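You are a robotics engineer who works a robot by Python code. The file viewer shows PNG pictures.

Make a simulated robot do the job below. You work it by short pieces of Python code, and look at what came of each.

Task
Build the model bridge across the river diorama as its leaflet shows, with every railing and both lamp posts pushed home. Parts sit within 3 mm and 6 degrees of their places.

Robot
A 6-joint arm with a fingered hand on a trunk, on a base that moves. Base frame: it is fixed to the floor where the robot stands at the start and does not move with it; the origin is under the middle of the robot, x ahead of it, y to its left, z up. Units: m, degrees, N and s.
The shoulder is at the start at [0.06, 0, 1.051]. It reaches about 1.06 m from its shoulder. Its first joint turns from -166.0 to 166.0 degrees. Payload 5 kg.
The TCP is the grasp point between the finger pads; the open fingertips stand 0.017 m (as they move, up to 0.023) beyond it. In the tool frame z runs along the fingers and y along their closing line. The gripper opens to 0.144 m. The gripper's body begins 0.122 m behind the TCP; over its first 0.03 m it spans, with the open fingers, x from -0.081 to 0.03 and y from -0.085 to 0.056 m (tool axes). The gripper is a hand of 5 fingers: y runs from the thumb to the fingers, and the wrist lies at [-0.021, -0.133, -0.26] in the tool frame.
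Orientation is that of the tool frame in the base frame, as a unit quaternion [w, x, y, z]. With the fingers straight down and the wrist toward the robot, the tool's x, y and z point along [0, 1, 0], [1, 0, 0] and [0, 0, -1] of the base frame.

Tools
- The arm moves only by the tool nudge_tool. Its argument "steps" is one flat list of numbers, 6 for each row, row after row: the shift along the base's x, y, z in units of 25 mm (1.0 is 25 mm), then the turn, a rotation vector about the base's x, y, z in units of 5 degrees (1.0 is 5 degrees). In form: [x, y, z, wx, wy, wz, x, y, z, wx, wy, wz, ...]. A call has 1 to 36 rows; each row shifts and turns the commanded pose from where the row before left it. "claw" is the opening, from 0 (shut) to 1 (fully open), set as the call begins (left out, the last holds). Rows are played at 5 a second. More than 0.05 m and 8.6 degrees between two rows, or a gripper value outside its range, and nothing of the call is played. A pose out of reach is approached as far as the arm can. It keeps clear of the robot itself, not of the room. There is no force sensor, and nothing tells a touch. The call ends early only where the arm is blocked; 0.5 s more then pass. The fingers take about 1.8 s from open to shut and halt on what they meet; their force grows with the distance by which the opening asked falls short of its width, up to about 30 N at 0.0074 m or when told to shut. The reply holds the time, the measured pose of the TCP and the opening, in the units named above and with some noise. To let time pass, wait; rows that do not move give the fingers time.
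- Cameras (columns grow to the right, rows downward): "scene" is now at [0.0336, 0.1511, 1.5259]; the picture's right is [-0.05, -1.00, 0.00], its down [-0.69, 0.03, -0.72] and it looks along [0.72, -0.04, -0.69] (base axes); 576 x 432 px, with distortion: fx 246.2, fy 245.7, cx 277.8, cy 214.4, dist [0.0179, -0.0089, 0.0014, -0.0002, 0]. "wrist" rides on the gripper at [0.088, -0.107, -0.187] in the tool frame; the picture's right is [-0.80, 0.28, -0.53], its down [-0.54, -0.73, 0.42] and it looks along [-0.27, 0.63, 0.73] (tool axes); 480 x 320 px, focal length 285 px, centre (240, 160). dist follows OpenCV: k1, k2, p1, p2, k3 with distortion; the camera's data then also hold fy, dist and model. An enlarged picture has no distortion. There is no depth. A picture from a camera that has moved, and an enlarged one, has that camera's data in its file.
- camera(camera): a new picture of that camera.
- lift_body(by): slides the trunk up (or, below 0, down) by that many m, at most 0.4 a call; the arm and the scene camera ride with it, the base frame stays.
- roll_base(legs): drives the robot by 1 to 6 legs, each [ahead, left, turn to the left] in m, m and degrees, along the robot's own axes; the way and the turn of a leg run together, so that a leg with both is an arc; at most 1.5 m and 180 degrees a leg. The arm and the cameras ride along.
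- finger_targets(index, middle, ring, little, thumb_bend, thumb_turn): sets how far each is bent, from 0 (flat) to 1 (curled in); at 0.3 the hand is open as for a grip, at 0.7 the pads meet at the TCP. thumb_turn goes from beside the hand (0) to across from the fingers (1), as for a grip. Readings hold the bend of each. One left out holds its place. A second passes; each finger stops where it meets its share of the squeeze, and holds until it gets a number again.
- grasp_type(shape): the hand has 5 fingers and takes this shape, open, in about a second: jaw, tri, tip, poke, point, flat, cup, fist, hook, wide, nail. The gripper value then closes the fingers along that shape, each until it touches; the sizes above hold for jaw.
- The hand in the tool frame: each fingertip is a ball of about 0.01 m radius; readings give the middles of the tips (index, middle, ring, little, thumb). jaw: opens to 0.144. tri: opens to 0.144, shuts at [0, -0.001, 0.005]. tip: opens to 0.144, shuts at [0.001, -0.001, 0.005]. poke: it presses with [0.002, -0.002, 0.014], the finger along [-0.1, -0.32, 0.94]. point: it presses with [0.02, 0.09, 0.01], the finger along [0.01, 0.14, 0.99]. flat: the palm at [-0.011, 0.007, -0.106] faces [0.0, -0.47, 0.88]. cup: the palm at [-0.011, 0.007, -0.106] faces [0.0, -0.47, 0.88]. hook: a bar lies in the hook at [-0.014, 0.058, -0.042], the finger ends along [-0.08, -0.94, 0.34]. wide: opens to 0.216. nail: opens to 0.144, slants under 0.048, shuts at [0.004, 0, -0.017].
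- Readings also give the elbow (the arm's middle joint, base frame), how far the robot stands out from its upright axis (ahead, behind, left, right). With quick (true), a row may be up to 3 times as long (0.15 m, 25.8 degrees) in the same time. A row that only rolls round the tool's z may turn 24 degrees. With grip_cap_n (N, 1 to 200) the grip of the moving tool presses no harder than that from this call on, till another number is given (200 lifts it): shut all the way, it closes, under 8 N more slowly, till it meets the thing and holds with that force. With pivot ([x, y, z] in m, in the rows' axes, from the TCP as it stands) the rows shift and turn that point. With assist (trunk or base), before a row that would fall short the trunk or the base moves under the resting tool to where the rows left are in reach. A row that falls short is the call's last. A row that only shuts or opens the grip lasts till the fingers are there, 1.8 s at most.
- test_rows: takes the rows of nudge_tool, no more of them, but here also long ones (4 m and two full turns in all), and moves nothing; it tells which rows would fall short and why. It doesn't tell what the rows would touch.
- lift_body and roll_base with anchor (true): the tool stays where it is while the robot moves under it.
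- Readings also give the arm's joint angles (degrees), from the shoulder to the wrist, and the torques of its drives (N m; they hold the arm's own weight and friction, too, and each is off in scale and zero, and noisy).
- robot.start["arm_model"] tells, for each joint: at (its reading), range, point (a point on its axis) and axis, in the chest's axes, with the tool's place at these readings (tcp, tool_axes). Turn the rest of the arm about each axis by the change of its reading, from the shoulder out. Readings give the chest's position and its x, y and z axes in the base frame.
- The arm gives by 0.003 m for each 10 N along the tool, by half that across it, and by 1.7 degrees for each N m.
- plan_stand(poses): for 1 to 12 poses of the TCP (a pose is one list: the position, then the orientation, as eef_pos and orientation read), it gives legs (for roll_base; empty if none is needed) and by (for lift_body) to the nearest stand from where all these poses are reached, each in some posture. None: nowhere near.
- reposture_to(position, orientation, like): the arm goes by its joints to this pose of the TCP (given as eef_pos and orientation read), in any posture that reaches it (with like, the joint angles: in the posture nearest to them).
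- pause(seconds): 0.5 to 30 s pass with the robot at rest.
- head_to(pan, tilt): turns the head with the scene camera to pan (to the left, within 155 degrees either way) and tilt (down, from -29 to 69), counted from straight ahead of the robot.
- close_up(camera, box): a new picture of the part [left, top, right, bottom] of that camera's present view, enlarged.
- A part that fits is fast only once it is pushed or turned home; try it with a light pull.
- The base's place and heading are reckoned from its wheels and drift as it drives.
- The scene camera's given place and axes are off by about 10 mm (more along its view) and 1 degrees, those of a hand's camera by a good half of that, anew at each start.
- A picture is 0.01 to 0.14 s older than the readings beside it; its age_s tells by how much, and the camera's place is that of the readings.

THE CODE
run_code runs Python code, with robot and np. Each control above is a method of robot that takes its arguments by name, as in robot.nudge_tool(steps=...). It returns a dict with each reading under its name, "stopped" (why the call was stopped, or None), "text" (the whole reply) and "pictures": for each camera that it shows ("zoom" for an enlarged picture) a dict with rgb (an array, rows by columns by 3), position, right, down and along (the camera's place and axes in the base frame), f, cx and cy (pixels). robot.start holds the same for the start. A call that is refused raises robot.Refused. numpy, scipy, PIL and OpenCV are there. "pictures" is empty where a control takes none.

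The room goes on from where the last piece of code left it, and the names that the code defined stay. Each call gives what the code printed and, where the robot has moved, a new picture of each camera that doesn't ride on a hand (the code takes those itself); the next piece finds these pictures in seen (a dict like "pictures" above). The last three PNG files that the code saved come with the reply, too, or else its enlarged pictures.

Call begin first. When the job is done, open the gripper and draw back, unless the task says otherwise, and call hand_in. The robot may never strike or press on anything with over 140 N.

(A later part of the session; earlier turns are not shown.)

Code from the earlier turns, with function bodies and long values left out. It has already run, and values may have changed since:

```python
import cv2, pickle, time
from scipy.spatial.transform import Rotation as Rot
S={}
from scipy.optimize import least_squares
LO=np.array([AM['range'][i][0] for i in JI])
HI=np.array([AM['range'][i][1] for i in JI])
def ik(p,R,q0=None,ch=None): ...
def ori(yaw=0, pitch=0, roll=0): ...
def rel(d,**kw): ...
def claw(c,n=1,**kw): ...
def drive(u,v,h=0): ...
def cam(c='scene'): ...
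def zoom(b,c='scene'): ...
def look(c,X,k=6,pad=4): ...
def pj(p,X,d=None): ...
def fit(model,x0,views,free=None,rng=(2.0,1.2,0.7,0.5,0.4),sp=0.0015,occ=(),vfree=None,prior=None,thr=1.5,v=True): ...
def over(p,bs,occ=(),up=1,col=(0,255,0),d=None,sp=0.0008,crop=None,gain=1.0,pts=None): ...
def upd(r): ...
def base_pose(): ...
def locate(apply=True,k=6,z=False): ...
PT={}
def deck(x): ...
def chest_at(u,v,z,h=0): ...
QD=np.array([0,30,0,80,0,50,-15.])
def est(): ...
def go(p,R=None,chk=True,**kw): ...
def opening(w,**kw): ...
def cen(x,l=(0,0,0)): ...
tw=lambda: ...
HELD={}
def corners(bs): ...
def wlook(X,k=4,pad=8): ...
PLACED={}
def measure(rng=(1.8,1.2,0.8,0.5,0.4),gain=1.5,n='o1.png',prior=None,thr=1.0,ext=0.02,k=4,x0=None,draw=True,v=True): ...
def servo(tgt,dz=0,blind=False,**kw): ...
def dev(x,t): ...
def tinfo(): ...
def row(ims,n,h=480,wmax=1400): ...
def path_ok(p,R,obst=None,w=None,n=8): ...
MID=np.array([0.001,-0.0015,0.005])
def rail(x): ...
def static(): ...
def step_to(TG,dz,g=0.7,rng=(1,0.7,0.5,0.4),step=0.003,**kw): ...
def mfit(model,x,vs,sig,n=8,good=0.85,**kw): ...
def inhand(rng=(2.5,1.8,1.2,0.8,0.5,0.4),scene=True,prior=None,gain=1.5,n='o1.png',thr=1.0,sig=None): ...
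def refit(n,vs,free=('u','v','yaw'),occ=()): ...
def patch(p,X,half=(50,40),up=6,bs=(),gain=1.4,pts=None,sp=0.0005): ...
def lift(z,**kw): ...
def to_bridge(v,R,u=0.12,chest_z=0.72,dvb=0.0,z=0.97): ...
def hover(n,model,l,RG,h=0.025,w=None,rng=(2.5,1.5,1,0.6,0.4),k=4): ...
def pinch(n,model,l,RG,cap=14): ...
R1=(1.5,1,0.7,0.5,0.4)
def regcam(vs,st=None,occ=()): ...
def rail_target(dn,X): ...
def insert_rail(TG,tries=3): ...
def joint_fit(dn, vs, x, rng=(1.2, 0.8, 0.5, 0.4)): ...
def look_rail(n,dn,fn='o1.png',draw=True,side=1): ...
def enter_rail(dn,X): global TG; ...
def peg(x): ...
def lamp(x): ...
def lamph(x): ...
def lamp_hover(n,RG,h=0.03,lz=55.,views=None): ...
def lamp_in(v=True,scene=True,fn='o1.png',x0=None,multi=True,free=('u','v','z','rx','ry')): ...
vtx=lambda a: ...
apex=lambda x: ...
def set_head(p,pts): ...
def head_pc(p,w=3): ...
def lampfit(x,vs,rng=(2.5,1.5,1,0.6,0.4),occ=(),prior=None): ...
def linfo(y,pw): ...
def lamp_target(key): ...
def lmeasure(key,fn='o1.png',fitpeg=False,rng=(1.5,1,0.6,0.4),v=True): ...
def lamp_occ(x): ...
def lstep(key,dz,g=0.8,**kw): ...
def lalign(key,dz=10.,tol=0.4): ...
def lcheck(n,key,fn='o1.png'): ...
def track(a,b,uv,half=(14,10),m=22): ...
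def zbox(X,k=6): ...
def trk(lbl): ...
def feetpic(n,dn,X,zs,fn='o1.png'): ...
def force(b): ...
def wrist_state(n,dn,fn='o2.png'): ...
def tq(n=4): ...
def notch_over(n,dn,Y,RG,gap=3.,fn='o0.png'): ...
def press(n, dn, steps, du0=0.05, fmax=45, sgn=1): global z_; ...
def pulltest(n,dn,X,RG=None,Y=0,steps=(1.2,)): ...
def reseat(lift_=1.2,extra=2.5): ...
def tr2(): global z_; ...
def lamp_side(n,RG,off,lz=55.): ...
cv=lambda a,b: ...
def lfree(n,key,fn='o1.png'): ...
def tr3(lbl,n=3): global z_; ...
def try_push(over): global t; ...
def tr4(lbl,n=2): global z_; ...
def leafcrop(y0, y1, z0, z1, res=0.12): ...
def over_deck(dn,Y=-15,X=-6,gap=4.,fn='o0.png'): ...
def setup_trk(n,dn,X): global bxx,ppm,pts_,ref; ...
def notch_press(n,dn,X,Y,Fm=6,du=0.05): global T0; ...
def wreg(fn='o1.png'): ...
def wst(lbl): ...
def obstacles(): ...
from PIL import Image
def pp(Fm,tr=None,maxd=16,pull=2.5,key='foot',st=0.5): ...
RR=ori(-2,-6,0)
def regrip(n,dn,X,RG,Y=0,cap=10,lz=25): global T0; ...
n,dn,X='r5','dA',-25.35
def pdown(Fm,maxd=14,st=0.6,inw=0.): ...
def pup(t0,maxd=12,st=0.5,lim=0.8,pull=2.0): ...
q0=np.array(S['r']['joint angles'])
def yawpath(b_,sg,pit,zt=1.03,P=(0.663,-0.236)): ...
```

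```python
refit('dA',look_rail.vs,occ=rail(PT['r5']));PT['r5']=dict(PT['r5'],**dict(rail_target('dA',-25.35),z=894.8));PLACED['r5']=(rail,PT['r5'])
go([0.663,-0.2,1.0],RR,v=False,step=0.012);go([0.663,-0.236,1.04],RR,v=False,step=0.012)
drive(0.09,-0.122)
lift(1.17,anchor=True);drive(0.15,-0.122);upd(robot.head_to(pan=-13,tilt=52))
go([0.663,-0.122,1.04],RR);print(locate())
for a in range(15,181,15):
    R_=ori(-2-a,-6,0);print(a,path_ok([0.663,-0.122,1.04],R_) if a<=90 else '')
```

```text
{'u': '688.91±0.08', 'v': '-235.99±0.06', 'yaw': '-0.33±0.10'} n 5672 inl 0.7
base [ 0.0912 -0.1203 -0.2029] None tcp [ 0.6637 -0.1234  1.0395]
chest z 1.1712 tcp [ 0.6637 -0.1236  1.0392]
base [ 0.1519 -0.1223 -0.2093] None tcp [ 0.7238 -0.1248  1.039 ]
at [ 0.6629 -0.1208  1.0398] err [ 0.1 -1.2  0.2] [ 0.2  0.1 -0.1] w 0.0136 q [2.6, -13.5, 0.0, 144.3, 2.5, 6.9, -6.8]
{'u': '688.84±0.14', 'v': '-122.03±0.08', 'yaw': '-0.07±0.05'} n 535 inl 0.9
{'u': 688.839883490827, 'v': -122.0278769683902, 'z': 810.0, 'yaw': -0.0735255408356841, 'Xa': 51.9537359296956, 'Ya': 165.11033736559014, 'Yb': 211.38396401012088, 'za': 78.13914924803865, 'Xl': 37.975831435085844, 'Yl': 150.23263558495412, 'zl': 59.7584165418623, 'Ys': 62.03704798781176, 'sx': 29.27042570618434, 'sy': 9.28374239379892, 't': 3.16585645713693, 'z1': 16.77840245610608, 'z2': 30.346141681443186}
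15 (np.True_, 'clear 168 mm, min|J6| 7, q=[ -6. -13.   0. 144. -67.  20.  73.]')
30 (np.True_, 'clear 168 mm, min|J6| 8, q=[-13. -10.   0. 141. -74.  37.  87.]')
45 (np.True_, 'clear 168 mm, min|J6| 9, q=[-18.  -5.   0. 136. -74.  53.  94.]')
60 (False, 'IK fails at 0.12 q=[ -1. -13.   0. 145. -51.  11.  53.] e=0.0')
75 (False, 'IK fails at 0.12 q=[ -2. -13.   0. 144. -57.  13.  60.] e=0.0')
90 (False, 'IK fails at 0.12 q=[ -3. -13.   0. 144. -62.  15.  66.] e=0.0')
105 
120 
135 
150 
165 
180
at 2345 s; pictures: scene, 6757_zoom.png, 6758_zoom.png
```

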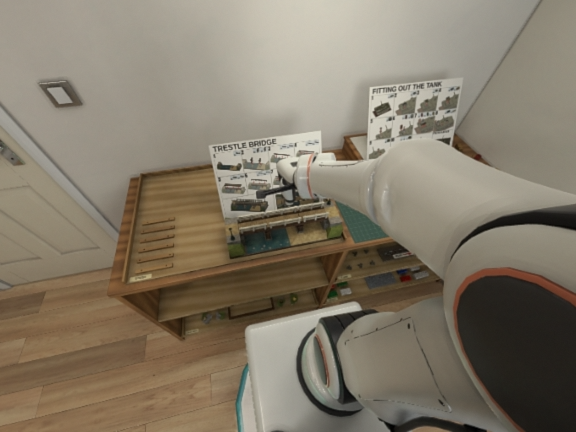

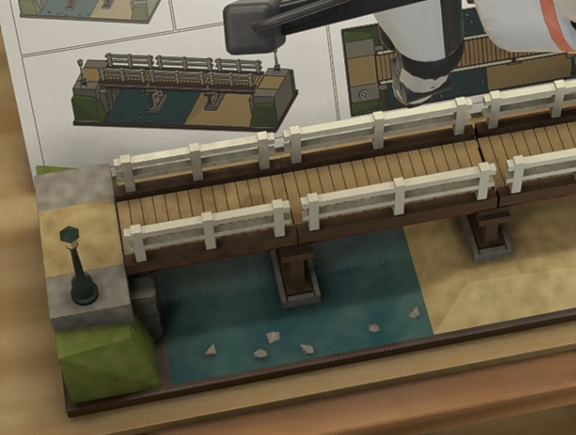

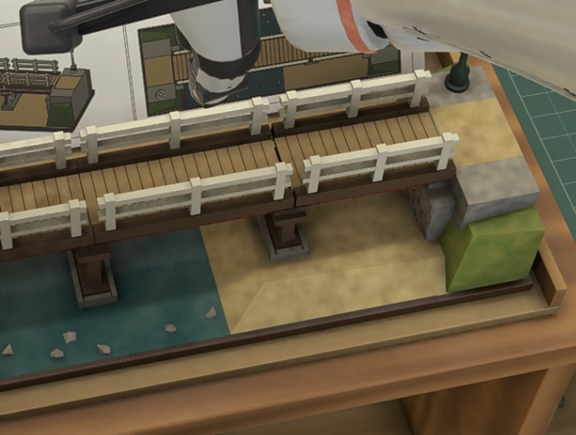

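```python
def turn(a0,a1,P,zf,pit=-6,dry=False):
    st=15*np.sign(a1-a0)
    for a in np.arange(a0+st,a1+st/2,st):
        R_=ori(-2-a,pit,0);p_=[P[0],P[1],zf(a)];ok,msg=path_ok(p_,R_)
        if a%45==0 or not ok: print(a,ok,msg)
        if not ok: return False
        go(p_,R_,chk=False,v=False,astep=3,step=0.01)
    return True
zf=lambda a:np.interp(a,[0,60,120,180],[1.13,1.13,1.04,1.02])
go([0.68,-0.122,1.13],RR,step=0.012)
print(turn(0,180,(0.68,-0.122),zf));print(S['r']['joint angles'],S['r']['chest position'])
```

```text
at [ 0.6783 -0.123   1.1323] err [ 1.9 -0.2 -2.1] [-0.   0.2 -0.3] w 0.0136 q [2.8, -19.2, 0.0, 134.8, -3.7, 24.7, -9.3]
45.0 True clear 225 mm, min|J6| 48, q=[-17. -10.   0. 127. -67.  62.  75.]
90.0 True clear 197 mm, min|J6| 88, q=[-20.  12.   0. 110. -69.  96.  97.]
135.0 True clear 148 mm, min|J6| 99, q=[-13.  31.   0.  90. -61. 120. 113.]
180.0 True clear 138 mm, min|J6| 99, q=[ -2.  38.   0.  80. -46. 132. 135.]
True
[-1.7, 38.4, 0.0, 79.7, -46.3, 132.8, 134.2] [0.1481, -0.1055, 1.1726]
at 2366 s; pictures: scene
```

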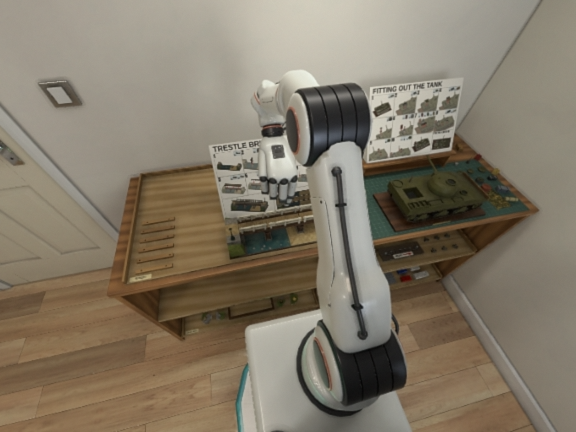

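```python
RF=ori(-182,-6,0);n,dn,X='r4','dL',-25.35
keep4=dict(PT[n])
G=cen(PT[n],(0,0,25));go(G-RF@MID+[0,0,0.05],RF,step=0.008)
cs=corners(rail(PT[n])+deck(PT[dn]));pw=wlook(cs,4);st=static();best=None
for du,dv in [(0,0),(3,0),(-3,0),(0,3),(0,-3),(3,3),(-3,-3),(3,-3),(-3,3)]:
    mv=lambda y:[b for k,(m,z) in PLACED.items() if k in('r4','r1','dL','r3','r0','dB') for b in m(dict(z,u=z['u']+y['u'],v=z['v']+y['v'],z=z['z']+y['z']))]
    y=fit(mv,dict(u=du,v=dv,z=0.),[pw],free=['u','v','z'],rng=(3,2,1.2,0.8,0.5),thr=1.0,sp=0.0015,v=False,prior=dict(u=5,v=5,z=2))
    if best is None or fit.q>best[0]: best=(fit.q,y)
print(best);row([over(pw,mv(best[1]),gain=1.4,pts=tw())],'o0.png',520)
```

```text
at [ 0.6613 -0.1221  0.9761] err [ 2.8  1.  -2.3] [ 0.1 -0.5 -0.3] w 0.0136 q [-1.8, 39.0, 0.0, 85.6, -39.6, 122.1, 140.7]
(0.5812417437252312, {'u': 0.03202255711719881, 'v': -0.6031223270758761, 'z': 0.2974899169864904})
at 2368 s; pictures: scene, o0.png
```

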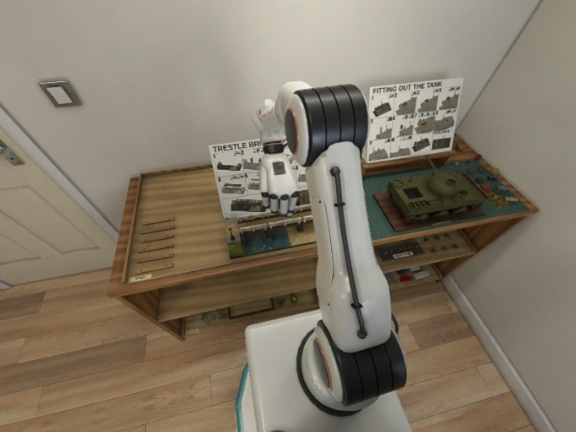

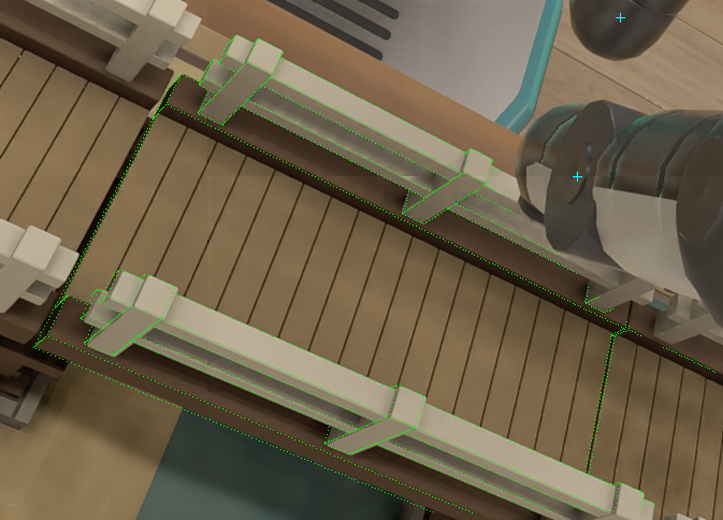

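```python
q=hover(n,rail,(0,0,25),RF,h=0.026)
G=cen(PT[n],(0,0,25))
for h in(0.018,0.012,0.012):
    go(G-RF@MID+[0,0,h],RF,step=0.004,v=False);print(((est()[0]-(G-RF@MID))*1000).round(1))
pw=wlook(np.r_[corners(rail(PT[n]))],4);x1=mfit(rail,PT[n],[pw],dict(u=1.5,v=1.5,yaw=1),n=6,good=0.8,free=['u','v','yaw'],rng=(2,1.2,0.8,0.5),thr=1.0,prior=dict(u=3,v=3,yaw=3),sp=0.001);print(dev(x1,PT[n]),fit.q)
row([over(pw,rail(x1),gain=1.4,pts=tw())],'o0.png',480)
```

```text
hover r4 {'u': 0.05, 'v': -0.95, 'z': 0.0, 'yaw': 0.17, 'ry': 0.0, 'rx': 0.0} 0.76
[ 0.2 -0.1 18. ]
[ 0.1 -0.1 12.1]
[ 0.  0. 12.]
{'u': 0.19, 'v': 0.18, 'z': 0.0, 'yaw': -0.18, 'ry': 0.0, 'rx': 0.0} 0.7741935483870968
at 2372 s; pictures: scene, o0.png
```

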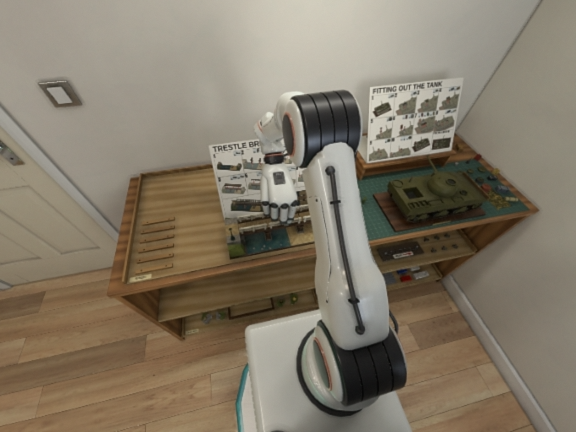

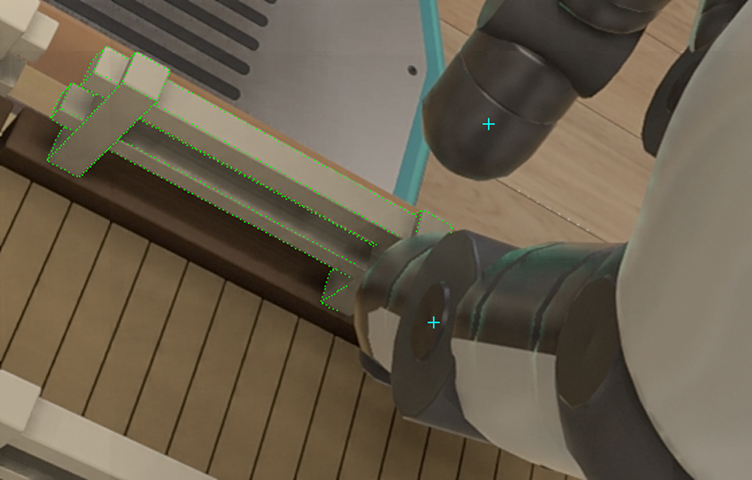

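```python
PT[n]=x1;pinch(n,rail,(0,0,25),RF,cap=12)
ims=[wlook(corners(deck(PT[dn])),3)['rgb']]
for dz in(3,3,4):
    rel([0,0,dz],v=False,step=0.0015);ims.append(cam('wrist')['rgb'])
rel([0,0,10],v=False,step=0.003)
del PLACED[n]
x=inhand(scene=False,n='o1.png');print(tinfo())
Image.fromarray(np.hstack(ims[1:])).save('o0.png')
```

```text
width 0.0025 ([2.4, 10.3, 5.3], [0.3, -12.9, 3.4])
inhand {'u': 662.8, 'v': -122.1, 'z': 916.6, 'yaw': 1.2, 'ry': 1.0, 'rx': -0.3} q 0.74
([2.4, 10.3, 5.3], [0.3, -12.9, 3.4], array([179.4,   4.9, -93.3]))
at 2379 s; pictures: scene, o1.png, o0.png
```

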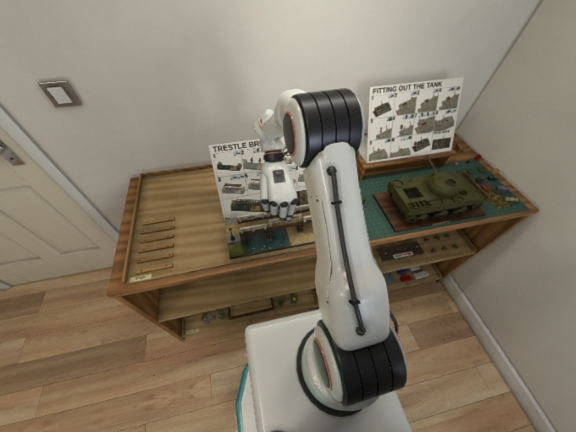

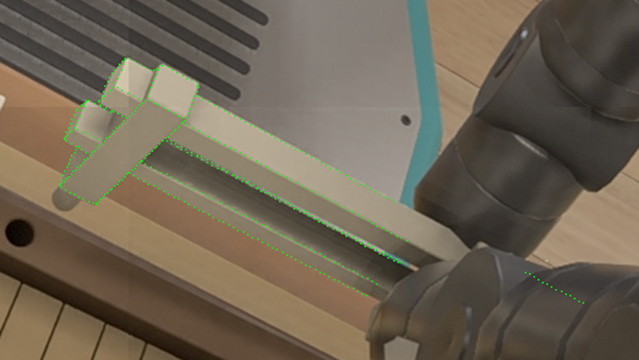

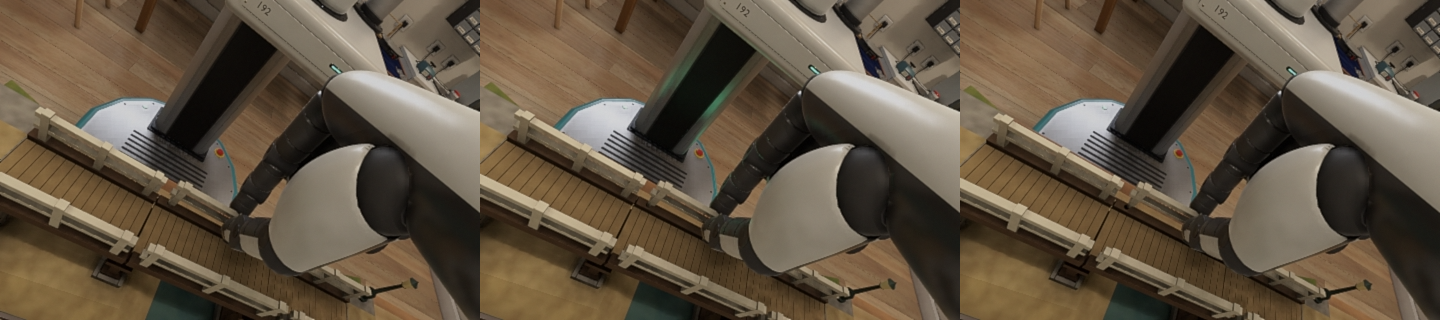

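```python
rel([0,0,30],v=False,step=0.008);go([0.68,-0.122,1.02],RF,v=False,step=0.01)
print(turn(180,0,(0.68,-0.122),zf))
HELD['R']=HELD['R']@Rot.from_euler('z',180,degrees=True).as_matrix()
drive(0.09,-0.122);go([0.66,-0.122,1.08],RR,v=False,step=0.012);lift(0.9,anchor=True)
to_bridge(-0.122,RR,z=0.985,u=0.09)
x=inhand(n='o0.png');TG=rail_target(dn,X)
servo(TG,52,blind=True,step=0.008,astep=2,v=False)
servo(TG,40,blind=True,step=0.008,astep=2);x=measure();print(dev(x,TG))
```

```text
135.0 True clear 143 mm, min|J6| 99, q=[-13.  31.   0.  90. -61. 120. 113.]
90.0 True clear 188 mm, min|J6| 96, q=[-20.  12.   0. 109. -69.  96.  97.]
45.0 True clear 231 mm, min|J6| 62, q=[-17. -10.   0. 127. -67.  62.  75.]
0.0 True clear 226 mm, min|J6| 24, q=[  2. -19.   0. 135.  -5.  24.  -8.]
True
base [ 0.0893 -0.1215 -0.1877] None tcp [ 0.621  -0.1203  1.1304]
chest z 0.9036 tcp [ 0.6598 -0.1214  1.0806]
base [ 0.089  -0.1227 -0.1934] None tcp [ 0.6889 -0.1222  1.    ]
chest z 0.7195 tcp [ 0.6905 -0.1213  1.0001]
{'u': '689.11±0.16', 'v': '-123.49±0.06', 'yaw': '-0.06±0.05'} n 581 inl 0.85
inhand {'u': 695.3, 'v': -120.4, 'z': 956.7, 'yaw': 1.2, 'ry': -1.0, 'rx': 0.5} q 0.79
at [ 0.6638 -0.1217  0.9637] err [0.4 0.2 0.9] [-0.1 -0.1 -0.3] w 0.0014 q [1.5, -11.0, 0.0, 86.8, -21.9, 73.3, -19.1]
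{'u': '665.05±0.13', 'v': '-122.19±0.06', 'z': '934.67±0.10', 'yaw': '0.18±0.14', 'ry': '-0.04±0.27', 'rx': '0.07±0.09'} n 8733 inl 0.71
  cam corr [[0.3, -0.5, 0.9], [1.5, -0.2, -0.5]] q 0.67 inhand [ 0.3 -1.8 30.5] tool vis-cmd [ 0.1 -0.8  0.6]
{'u': 1.56, 'v': 0.02, 'z': 40.37, 'yaw': 0.16, 'ry': -0.04, 'rx': 0.07}
at 2418 s; pictures: scene, o0.png, o1.png
```

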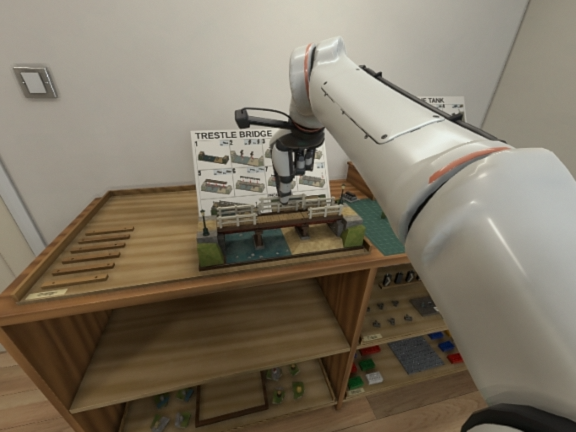

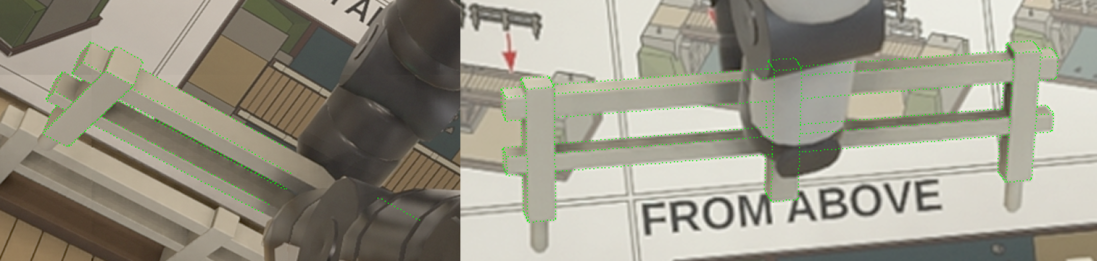

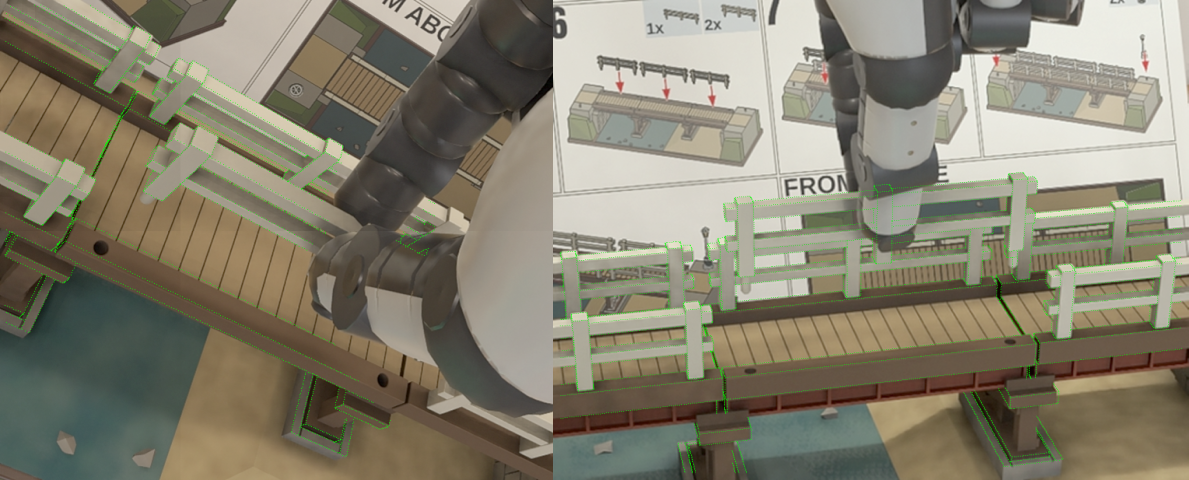

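```python
x=measure.x;z_=zoom(zbox(cen(x,(0,0,-15))));regcam([z_],occ=rail(x));y=PT[dn]
pw=wlook(np.array([cen(y,(X,s_*51.5+a,15.5+b)) for s_ in(1,-1) for a in(-8,8) for b in(0,3)]),6);regcam([pw],occ=rail(x))
row([patch(z_,cen(x,(0,51.5,-3)),(22,26),10),patch(z_,cen(x,(0,-51.5,-3)),(22,26),10),patch(pw,cen(y,(X,51.5,15.5)),(45,45),6),patch(pw,cen(y,(X,-51.5,15.5)),(45,45),6)],'o1.png',400)
```

```text
at 2418 s; pictures: o1.png
```

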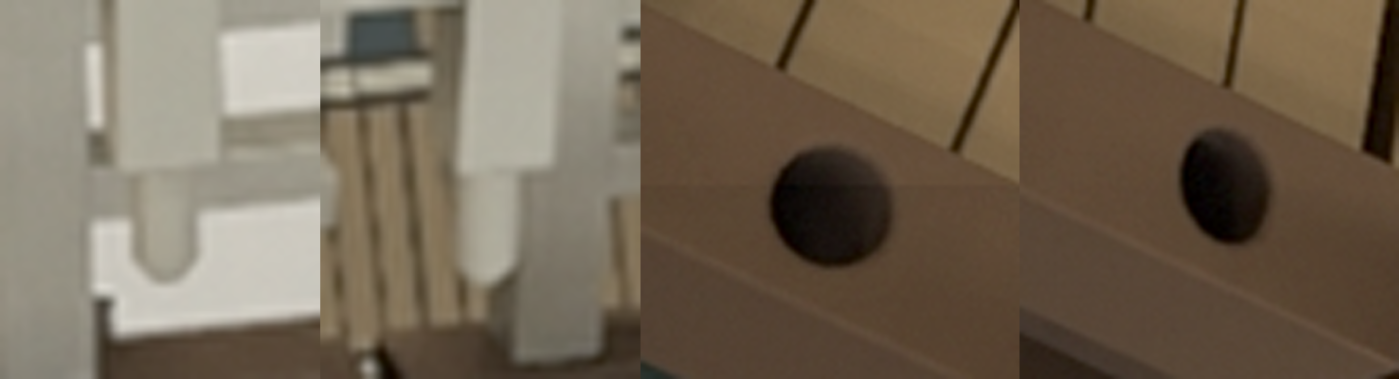

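```python
ok=enter_rail(dn,X);print(ok)
e,dd=joint_fit(dn,measure.vs,measure.x);print(e,dd)
if ok:
    rel([0,0,-3],v=False,step=0.001);setup_trk(n,dn,X);T0=tq(4)[0]
    t0=pdown(4.5,st=0.7)
    for i in range(8):
        rel([0,0,0.9],v=False);F,t=tr4('rel',2)
        if (F[0]+F[1])/2<1.5: break
    for i in range(3):
        rel([0,0,0.7],v=False);F,t=tr4('up',2)
        if F[1]<-2: break
```

```text
17 {'u': 0.47, 'v': -0.31, 'z': 16.54, 'yaw': 0.08, 'ry': 0.17, 'rx': 0.09} ([2.4, 10.3, 5.3], [0.4, -12.1, 4.1]) 0.72
11.5 {'u': -1.08, 'v': 0.64, 'z': 10.4, 'yaw': 0.22, 'ry': 0.53, 'rx': 0.25} ([2.4, 10.3, 5.3], [0.4, -12.1, 4.1]) 0.61
{'u': '688.36±0.08', 'v': '-122.12±0.06', 'yaw': '0.48±0.09'} n 7320 inl 0.65
10.3 {'u': 0.11, 'v': 0.28, 'z': 12.0, 'yaw': -0.76, 'ry': -0.37, 'rx': -0.06} ([2.4, 10.3, 5.3], [0.4, -12.1, 4.1]) 0.73
10.3 {'u': 0.16, 'v': -1.25, 'z': 10.23, 'yaw': 0.04, 'ry': -0.13, 'rx': -0.48} ([2.4, 10.3, 5.3], [0.4, -12.1, 4.1]) 0.74
10.3 {'u': -0.63, 'v': 0.55, 'z': 8.64, 'yaw': 0.4, 'ry': 0.51, 'rx': 0.14} ([2.4, 10.3, 5.3], [0.4, -12.1, 4.1]) 0.62
10.3 {'u': 0.87, 'v': 0.2, 'z': 9.39, 'yaw': 0.14, 'ry': 0.24, 'rx': 0.13} ([2.4, 10.3, 5.3], [0.4, -12.1, 4.1]) 0.62
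10.3 {'u': -0.18, 'v': -0.19, 'z': 11.32, 'yaw': 0.09, 'ry': -0.17, 'rx': 0.02} ([2.4, 10.3, 5.3], [0.4, -12.1, 4.1]) 0.63
10.3 {'u': 1.27, 'v': 0.19, 'z': 11.84, 'yaw': -0.39, 'ry': -0.61, 'rx': -0.19} ([2.4, 10.3, 5.3], [0.4, -12.1, 4.1]) 0.74
10.3 {'u': 0.09, 'v': -0.11, 'z': 10.09, 'yaw': -0.36, 'ry': -0.11, 'rx': -0.1} ([2.4, 10.3, 5.3], [0.4, -12.1, 4.1]) 0.74
5.3 {'u': 0.4, 'v': -0.38, 'z': 5.94, 'yaw': -0.03, 'ry': 0.1, 'rx': -0.15} ([2.4, 10.3, 5.3], [0.4, -12.1, 4.1]) 0.75
True
[array([-25.11,  51.35,   5.71]), array([-24.86, -51.65,   5.94])] {'u': 0.01, 'v': -0.32, 'z': 0.04, 'yaw': -0.17, 'ry': 0.2, 'rx': -0.02}
dn -0.7 [-0.   0.4  0.3] {'postL': [-0.37, -0.73], 'postR': [-0.33, -0.49], 'midP': [-0.58, -0.71], 'kerbL': [0.0, -0.03], 'kerbR': [-0.02, 0.08]}
dn -1.4 [-0.9  0.1  0.2] {'postL': [0.16, -0.97], 'postR': [0.09, -0.79], 'midP': [0.06, -1.0], 'kerbL': [-0.01, -0.03], 'kerbR': [-0.0, 0.02]}
dn -2.1 [ 0.7 -0.4  0.2] {'postL': [-0.3, -1.23], 'postR': [-0.38, -1.02], 'midP': [-0.36, -1.39], 'kerbL': [0.01, -0.03], 'kerbR': [-0.02, 0.09]}
dn -2.8 [0.7 1.3 1. ] {'postL': [-0.34, -1.93], 'postR': [-0.47, -1.97], 'midP': [-0.4, -2.42], 'kerbL': [0.02, -0.06], 'kerbR': [0.03, 0.08]}
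dn -3.5 [2.8 1.6 1.4] {'postL': [-0.21, -1.8], 'postR': [-0.44, -1.87], 'midP': [-0.11, -2.37], 'kerbL': [0.09, -0.09], 'kerbR': [0.03, 0.15]}
dn -4.2 [4.5 2.8 1.8] {'postL': [0.06, -1.84], 'postR': [-0.16, -1.81], 'midP': [0.12, -2.44], 'kerbL': [0.27, -0.15], 'kerbR': [0.14, 0.11]}
dn -4.9 [7.1 4.1 3.7] {'postL': [-0.32, -1.86], 'postR': [-0.52, -1.92], 'midP': [-0.34, -2.78], 'kerbL': [0.03, -0.09], 'kerbR': [-0.04, 0.11]}
rel [5.7 3.5 2.6] {'postL': [-0.01, -1.8], 'postR': [-0.19, -1.83], 'midP': [-0.16, -2.64], 'kerbL': [0.24, -0.1], 'kerbR': [0.12, 0.1]}
rel [2.7 2.  1.8] {'postL': [0.58, -1.65], 'postR': [0.34, -1.79], 'midP': [0.54, -2.31], 'kerbL': [0.26, -0.09], 'kerbR': [0.16, 0.12]}
rel [ 0.2 -0.7  0.4] {'postL': [0.15, -1.95], 'postR': [0.14, -1.95], 'midP': [-0.09, -2.16], 'kerbL': [0.17, -0.11], 'kerbR': [0.12, 0.07]}
up [-0.2 -0.2 -0.3] {'postL': [0.16, -1.99], 'postR': [0.15, -1.99], 'midP': [-0.09, -2.2], 'kerbL': [0.17, -0.11], 'kerbR': [0.12, 0.07]}
up [-0.2  0.2 -0.5] {'postL': [-0.31, -0.45], 'postR': [-0.26, -0.5], 'midP': [-0.36, -0.47], 'kerbL': [0.11, -0.06], 'kerbR': [0.11, -0.0]}
up [-1.   0.2  0.2] {'postL': [-0.32, -0.45], 'postR': [-0.28, -0.48], 'midP': [-0.37, -0.48], 'kerbL': [0.11, -0.07], 'kerbR': [0.1, -0.0]}
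at 2451 s; pictures: scene, o1.png
```

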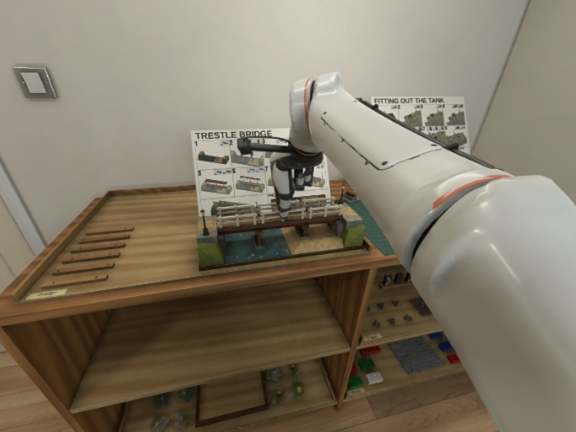

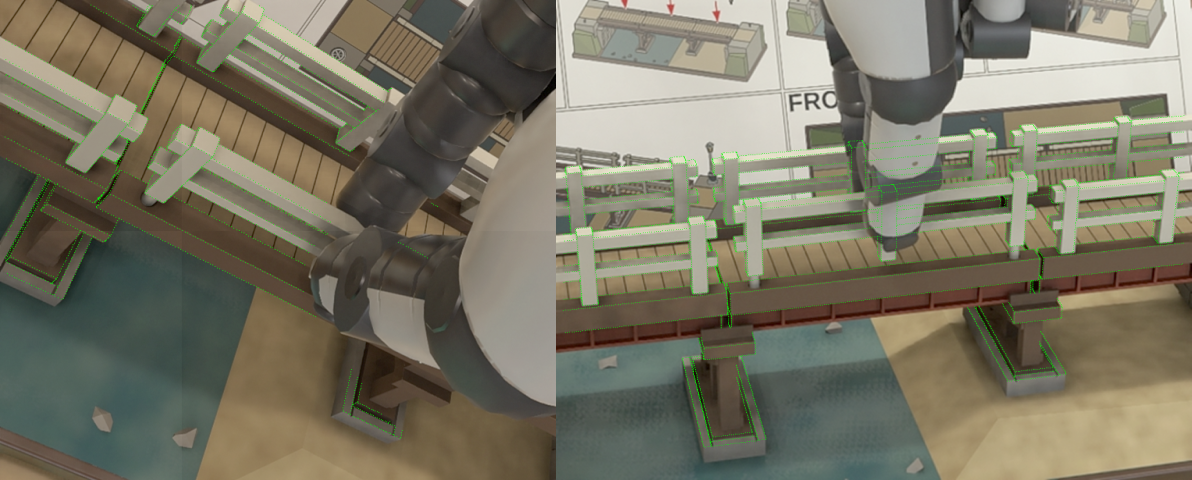

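```python
claw(0,grip_cap_n=6)
rel([0,0,4],v=False,step=0.0015);rel([0,0,12],v=False,step=0.003);measure(v=False,rng=R1);print(dev(measure.x,TG))
step_to(TG,11.5,rng=R1);refit(dn,measure.vs,occ=rail(measure.x));TG=rail_target(dn,X);ok=insert_rail(TG);print(ok)
e,dd=joint_fit(dn,measure.vs,measure.x);print(e,dd)
if ok:
    rel([0,0,-(np.mean([e[0][2],e[1][2]])-2.6)],v=False,step=0.001);setup_trk(n,dn,X);T0=tq(8)[0]
    for i in range(8):
        rel([0,0,-0.5],v=False);F,t=tr4('dn',6)
        if (F[0]+F[1]+F[2])/3>0.6: break
    for i in range(4):
        rel([0,0,0.7],v=False);F,t=tr4('up',2)
```

```text
{'u': -0.03, 'v': -0.18, 'z': 17.75, 'yaw': 0.5, 'ry': 0.93, 'rx': -0.25}
11.5 {'u': -1.05, 'v': -0.72, 'z': 12.13, 'yaw': 0.02, 'ry': 0.22, 'rx': -0.21} ([1.9, 10.9, 6.2], [0.1, -11.8, 4.3]) 0.76
{'u': '688.32±0.05', 'v': '-122.45±0.04', 'yaw': '0.44±0.06'} n 7323 inl 0.77
10.3 {'u': 0.46, 'v': -0.18, 'z': 10.53, 'yaw': 0.09, 'ry': 0.16, 'rx': -0.22} ([1.9, 10.9, 6.2], [0.1, -11.8, 4.3]) 0.77
10.3 {'u': -0.15, 'v': -0.13, 'z': 10.03, 'yaw': 0.04, 'ry': 0.06, 'rx': 0.25} ([1.9, 10.9, 6.2], [0.1, -11.8, 4.3]) 0.77
5.3 {'u': -0.15, 'v': 0.47, 'z': 5.09, 'yaw': -0.05, 'ry': 0.09, 'rx': -0.47} ([1.9, 10.9, 6.2], [0.1, -11.8, 4.3]) 0.76
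True
[array([-25.56,  51.7 ,   4.6 ]), array([-25.06, -51.3 ,   5.12])] {'u': -0.15, 'v': 0.11, 'z': 0.3, 'yaw': -0.3, 'ry': -0.08, 'rx': -0.16}
dn [ 0.1  0.1 -0.3] {'postL': [-0.14, 0.13], 'postR': [-0.03, -0.13], 'midP': [0.05, -0.46], 'kerbL': [-0.03, 0.0], 'kerbR': [-0.02, 0.08]}
dn [-0.1 -0.3 -0.4] {'postL': [-0.45, -0.62], 'postR': [-0.24, -0.23], 'midP': [-0.78, -0.92], 'kerbL': [-0.09, 0.09], 'kerbR': [-0.09, 0.09]}
dn [-0.   0.1  0.1] {'postL': [-0.45, -0.6], 'postR': [-0.24, -0.23], 'midP': [-0.77, -0.92], 'kerbL': [-0.1, 0.14], 'kerbR': [-0.09, 0.09]}
dn [ 0.  -0.5 -0.1] {'postL': [-0.31, -1.08], 'postR': [-0.25, -1.48], 'midP': [-0.2, -1.95], 'kerbL': [-0.45, 0.26], 'kerbR': [-0.31, -0.06]}
dn [0.1 0.3 0.1] {'postL': [-0.91, -1.38], 'postR': [-0.8, -1.86], 'midP': [-1.06, -2.37], 'kerbL': [-0.5, 0.33], 'kerbR': [-0.32, 0.02]}
dn [1.6 1.4 1.5] {'postL': [-0.66, -1.7], 'postR': [-0.44, -2.21], 'midP': [-0.47, -2.81], 'kerbL': [-0.51, 0.1], 'kerbR': [-0.29, -0.13]}
up [-0.6 -0.3 -0.1] {'postL': [0.02, -1.43], 'postR': [-0.03, -1.49], 'midP': [-0.05, -2.07], 'kerbL': [-0.47, -0.02], 'kerbR': [-0.22, -0.12]}
up [-0.4 -0.1 -0.3] {'postL': [0.04, -1.49], 'postR': [-0.01, -1.48], 'midP': [-0.05, -2.08], 'kerbL': [-0.46, -0.01], 'kerbR': [-0.22, -0.11]}
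up [ 0.3 -0.1  0.2] {'postL': [-0.43, -0.31], 'postR': [-0.13, -1.26], 'midP': [-0.41, -1.43], 'kerbL': [-0.47, -0.04], 'kerbR': [-0.21, -0.15]}
up [ 0.2  0.3 -0.4] {'postL': [-0.72, -0.06], 'postR': [-0.36, -0.59], 'midP': [-0.71, -0.79], 'kerbL': [-0.46, -0.01], 'kerbR': [-0.22, -0.13]}
at 2489 s; pictures: scene, o1.png
```

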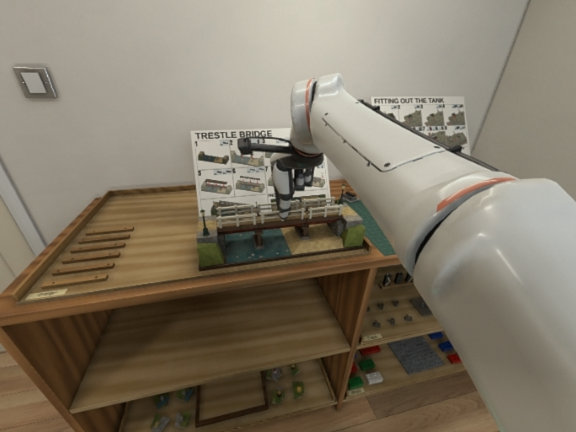

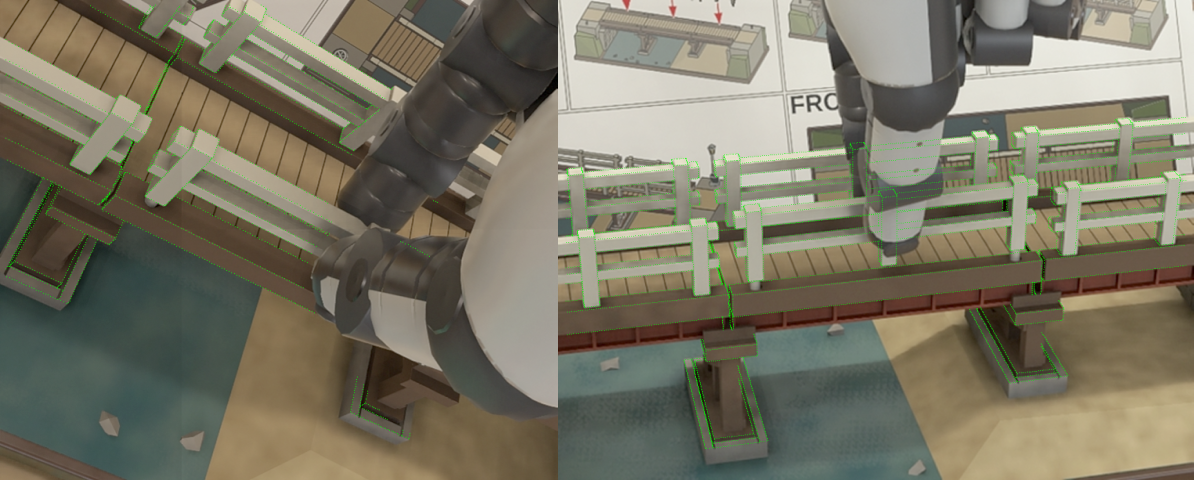

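```python
rel([0,0,-1.8],v=False,step=0.001)
for i in range(8):
    rel([0,0,-0.5],v=False);F,t=tr4('dn',6)
    if (F[0]+F[1]+F[2])/3>2.2: break
for i in range(5):
    rel([0,0,0.7],v=False);F,t=tr4('up',2)
```

```text
dn [ 0.3  0.1 -0.2] {'postL': [-0.29, -1.9], 'postR': [-0.31, -1.74], 'midP': [-0.29, -2.4], 'kerbL': [-0.46, -0.05], 'kerbR': [-0.2, 0.15]}
dn [0.9 0.6 0.6] {'postL': [-0.57, -1.99], 'postR': [-0.57, -1.63], 'midP': [-0.66, -2.48], 'kerbL': [-0.49, -0.05], 'kerbR': [-0.27, -0.09]}
dn [1.8 1.4 1.5] {'postL': [-0.39, -2.2], 'postR': [-0.34, -1.96], 'midP': [-0.41, -3.2], 'kerbL': [-0.44, -0.15], 'kerbR': [-0.18, 0.03]}
dn [4.2 2.9 2.9] {'postL': [-0.61, -2.14], 'postR': [-0.63, -1.89], 'midP': [-0.87, -3.31], 'kerbL': [-0.57, -0.02], 'kerbR': [-0.3, -0.2]}
up [2.6 1.7 1.7] {'postL': [-0.01, -1.99], 'postR': [-0.02, -1.85], 'midP': [-0.04, -2.93], 'kerbL': [-0.36, -0.11], 'kerbR': [-0.13, 0.07]}
up [-0.2 -0.6 -0.6] {'postL': [-0.35, -1.63], 'postR': [-0.37, -1.74], 'midP': [-0.26, -2.23], 'kerbL': [-0.42, -0.05], 'kerbR': [-0.18, 0.13]}
up [-0.1  0.8 -0.6] {'postL': [-0.36, -1.66], 'postR': [-0.38, -1.73], 'midP': [-0.27, -2.24], 'kerbL': [-0.42, -0.05], 'kerbR': [-0.18, 0.14]}
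up [-0.7 -1.1 -0.5] {'postL': [0.01, -0.55], 'postR': [0.03, -1.54], 'midP': [0.06, -1.52], 'kerbL': [-0.42, -0.07], 'kerbR': [-0.2, 0.14]}
up [-0.2 -0.2 -0.3] {'postL': [-0.32, 0.07], 'postR': [-0.0, -0.99], 'midP': [-0.32, -0.92], 'kerbL': [-0.44, -0.04], 'kerbR': [-0.2, 0.12]}
at 2510 s; pictures: scene, 7179_zoom.png, 7183_zoom.png, 7187_zoom.png
```

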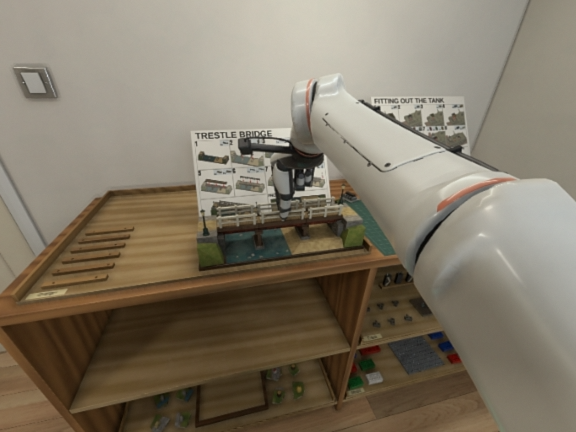

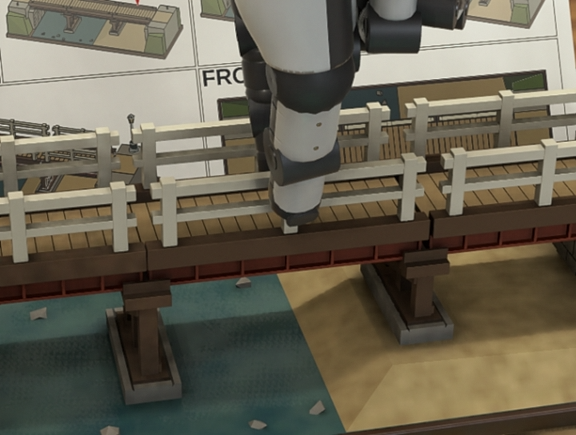

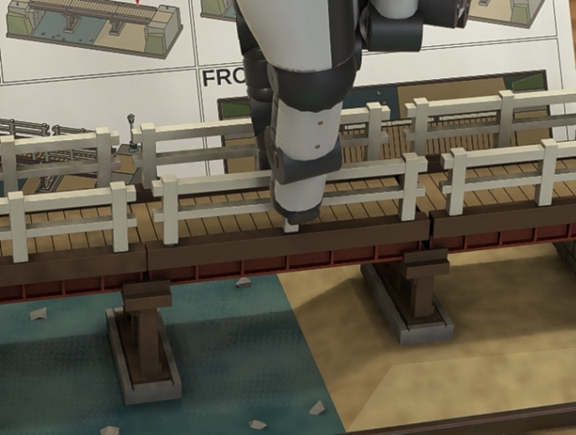

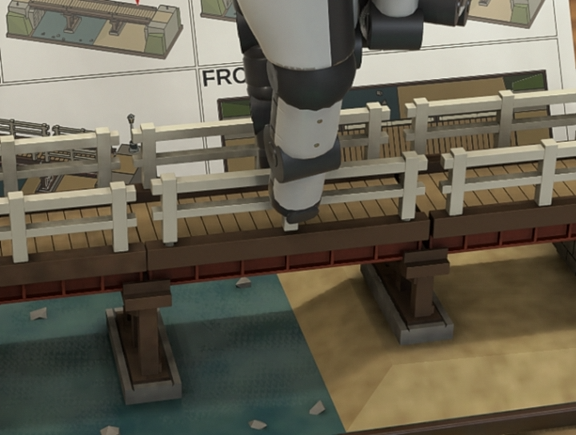

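```python
claw(0,grip_cap_n=12)
rel([0,0,5],v=False,step=0.0015);rel([0,0,10],v=False,step=0.003);rel([0,0,45],v=False,step=0.008)
x=inhand(n='o0.png')
go([0.69,base_pose()[1],1.02],RR,v=False,astep=2.5)
lift(0.82);drive(0.10,0.30);drive(0.16,0.30);upd(robot.head_to(pan=-8,tilt=36))
TH=dict(u=678.,v=353.,z=819.1,yaw=0.,rx=0.,ry=0.)
servo(TH,100,blind=True,step=0.012,astep=2,v=False);servo(TH,45,blind=True,step=0.008,astep=2)
x=inhand(n='o0.png')
Hh=np.array([[0.678+a,0.353+s_*0.0515+b,0.8191] for s_ in(1,-1) for a in(-0.02,0.02) for b in(-0.02,0.02)])
pw=wlook(Hh,4);ps=look('scene',Hh)
Hc=np.array([[0.678,0.353+s_*0.0515,0.8191] for s_ in(1,-1)])
row([over(pw,rail(x),gain=1.2,pts=Hc),over(ps,rail(x),gain=1.2,pts=Hc,up=1.6)],'o1.png')
```

```text
inhand {'u': 662.0, 'v': -120.4, 'z': 956.9, 'yaw': 1.4, 'ry': -1.7, 'rx': 0.6} q 0.79
chest z 0.82 tcp [ 0.69   -0.1224  1.1203]
base [ 0.0991  0.2983 -0.1944] None tcp [0.7011 0.2976 1.1205]
base [ 0.1587  0.3011 -0.2235] None tcp [0.7612 0.2998 1.1212]
at [0.6774 0.3521 0.8917] err [2.8 0.8 2.5] [-0.1 -0.   0. ] w 0.0018 q [-8.5, -23.1, 0.0, 121.1, -26.1, 49.1, 6.1]
inhand {'u': 677.4, 'v': 352.8, 'z': 862.2, 'yaw': 0.4, 'ry': 1.8, 'rx': 0.1} q 0.79
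at 2528 s; pictures: scene, o0.png, o1.png
```

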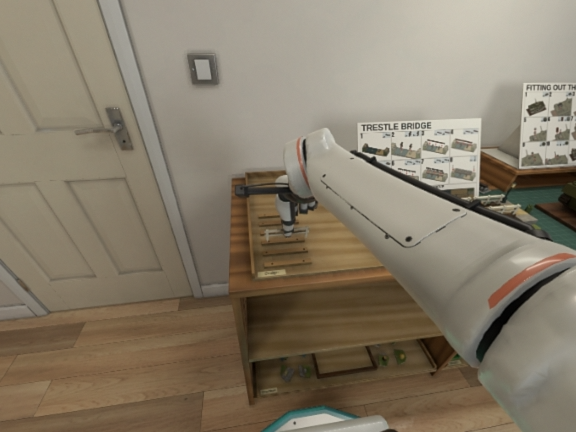

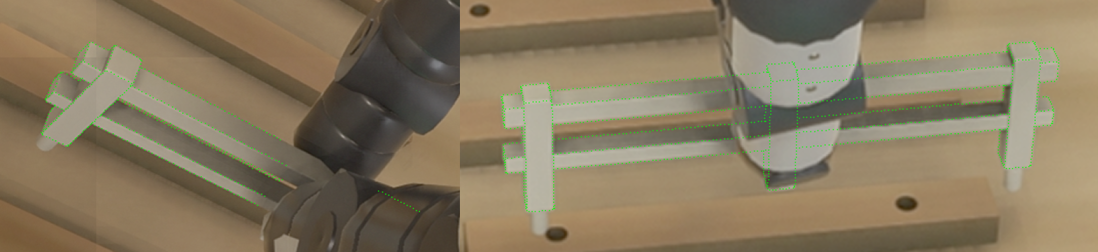

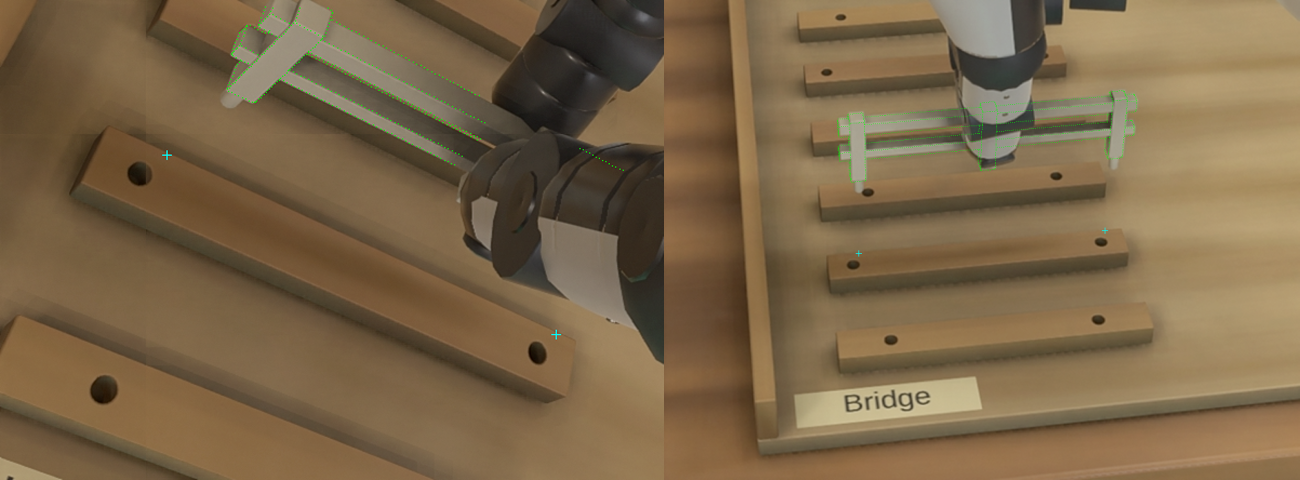

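```python
def blob(p,P,r=0.011):
    c=pj(p,np.array([P]))[0];k=p['f']/np.linalg.norm(np.array(P)-p['position']);R_=int(r*k);x0,y0=max(int(c[0])-R_,0),max(int(c[1])-R_,0)
    g=p['rgb'][y0:int(c[1])+R_,x0:int(c[0])+R_].astype(float)[:,:,0];g=cv2.GaussianBlur(g,(0,0),0.7);iy,ix=np.unravel_index(g.argmin(),g.shape)
    th=np.percentile(g,60)*0.68;nl,lab=cv2.connectedComponents((g<th).astype(np.uint8));m=lab==lab[iy,ix];yy,xx=np.nonzero(m)
    return np.array([xx.mean()+x0,yy.mean()+y0]),2*np.sqrt(m.sum()/np.pi)/k*1000
def backz(p,px,z,P0):
    s_=least_squares(lambda a:pj(p,np.array([[a[0],a[1],z]]))[0]-px,P0[:2],x_scale=0.001);return np.array([*s_.x,z])
H0=Hc+[-0.007,0.002,0];out=[]
for p in(pw,ps):
    b=[blob(p,P,0.006) for P in H0];H=np.array([backz(p,b[i][0],0.8191,H0[i]) for i in(0,1)]);out.append(H);print((H*1000).round(1).tolist(),[round(k[1],1) for k in b],np.linalg.norm(H[0]-H[1])*1000)
row([over(pw,[],gain=1.2,pts=out[0]),over(ps,[],gain=1.2,pts=out[1],up=1.6)],'o1.png')
```

```text
[[671.6, 408.1, 819.1], [671.7, 305.7, 819.1]] [np.float64(5.4), np.float64(5.2)] 102.46999462744459
[[671.8, 407.3, 819.1], [671.7, 304.5, 819.1]] [np.float64(4.3), np.float64(4.3)] 102.80415423348103
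at 2528 s; pictures: o1.png
```

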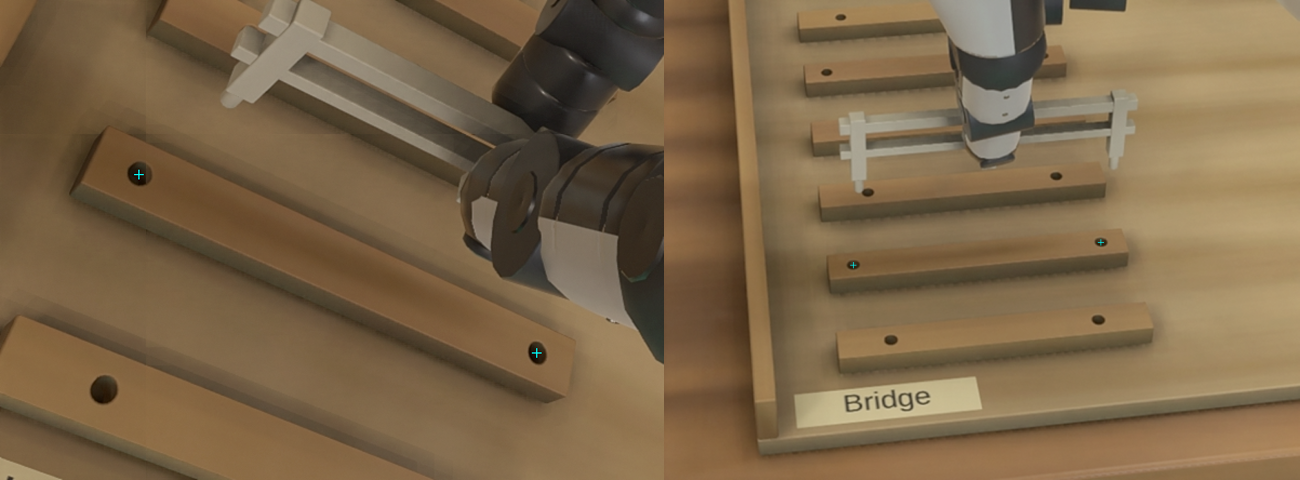

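```python
TH.update(u=671.7,v=356.7)
servo(TH,25,blind=True,step=0.005,astep=1,v=False)
def hcheck():
    x=inhand(n='o0.png');Hc=np.array([cen(TH,(0,s_*51.5,0)) for s_ in(1,-1)]);pw=wlook(np.r_[Hc[:1]+[0.02,0.02,0.02],Hc[:1]-[0.02,0.03,0]],6);ps=look('scene',np.r_[Hc+[0.02,0.02,0.03],Hc-[0.02,0.02,0]])
    b=blob(pw,Hc[0],0.005);h=backz(pw,b[0],0.8191,Hc[0]);print('left hole',(h*1000).round(1),round(b[1],1),'left foot',(cen(x,(0,51.5,0))*1000).round(1),'right foot',(cen(x,(0,-51.5,0))*1000).round(1))
    row([over(pw,rail(x),gain=1.2,pts=Hc[:1]),over(ps,rail(x),gain=1.2,pts=Hc,up=1.6)],'o1.png',420);return x,h
x,h=hcheck();servo(TH,12,blind=True,step=0.003,astep=1,v=False);x,h=hcheck()
```

```text
inhand {'u': 672.1, 'v': 356.4, 'z': 843.8, 'yaw': 0.2, 'ry': 0.1, 'rx': -0.4} q 0.82
left hole [671.9 407.9 819.1] 5.1 left foot [671.9 407.9 843.5] right foot [672.3 304.9 844.1]
inhand {'u': 671.7, 'v': 358.0, 'z': 831.0, 'yaw': -2.7, 'ry': -1.2, 'rx': 0.6} q 0.8
left hole [671.9 407.8 819.1] 5.0 left foot [674.2 409.5 831.6] right foot [669.2 306.6 830.5]
at 2531 s; pictures: scene, o0.png, o1.png
```

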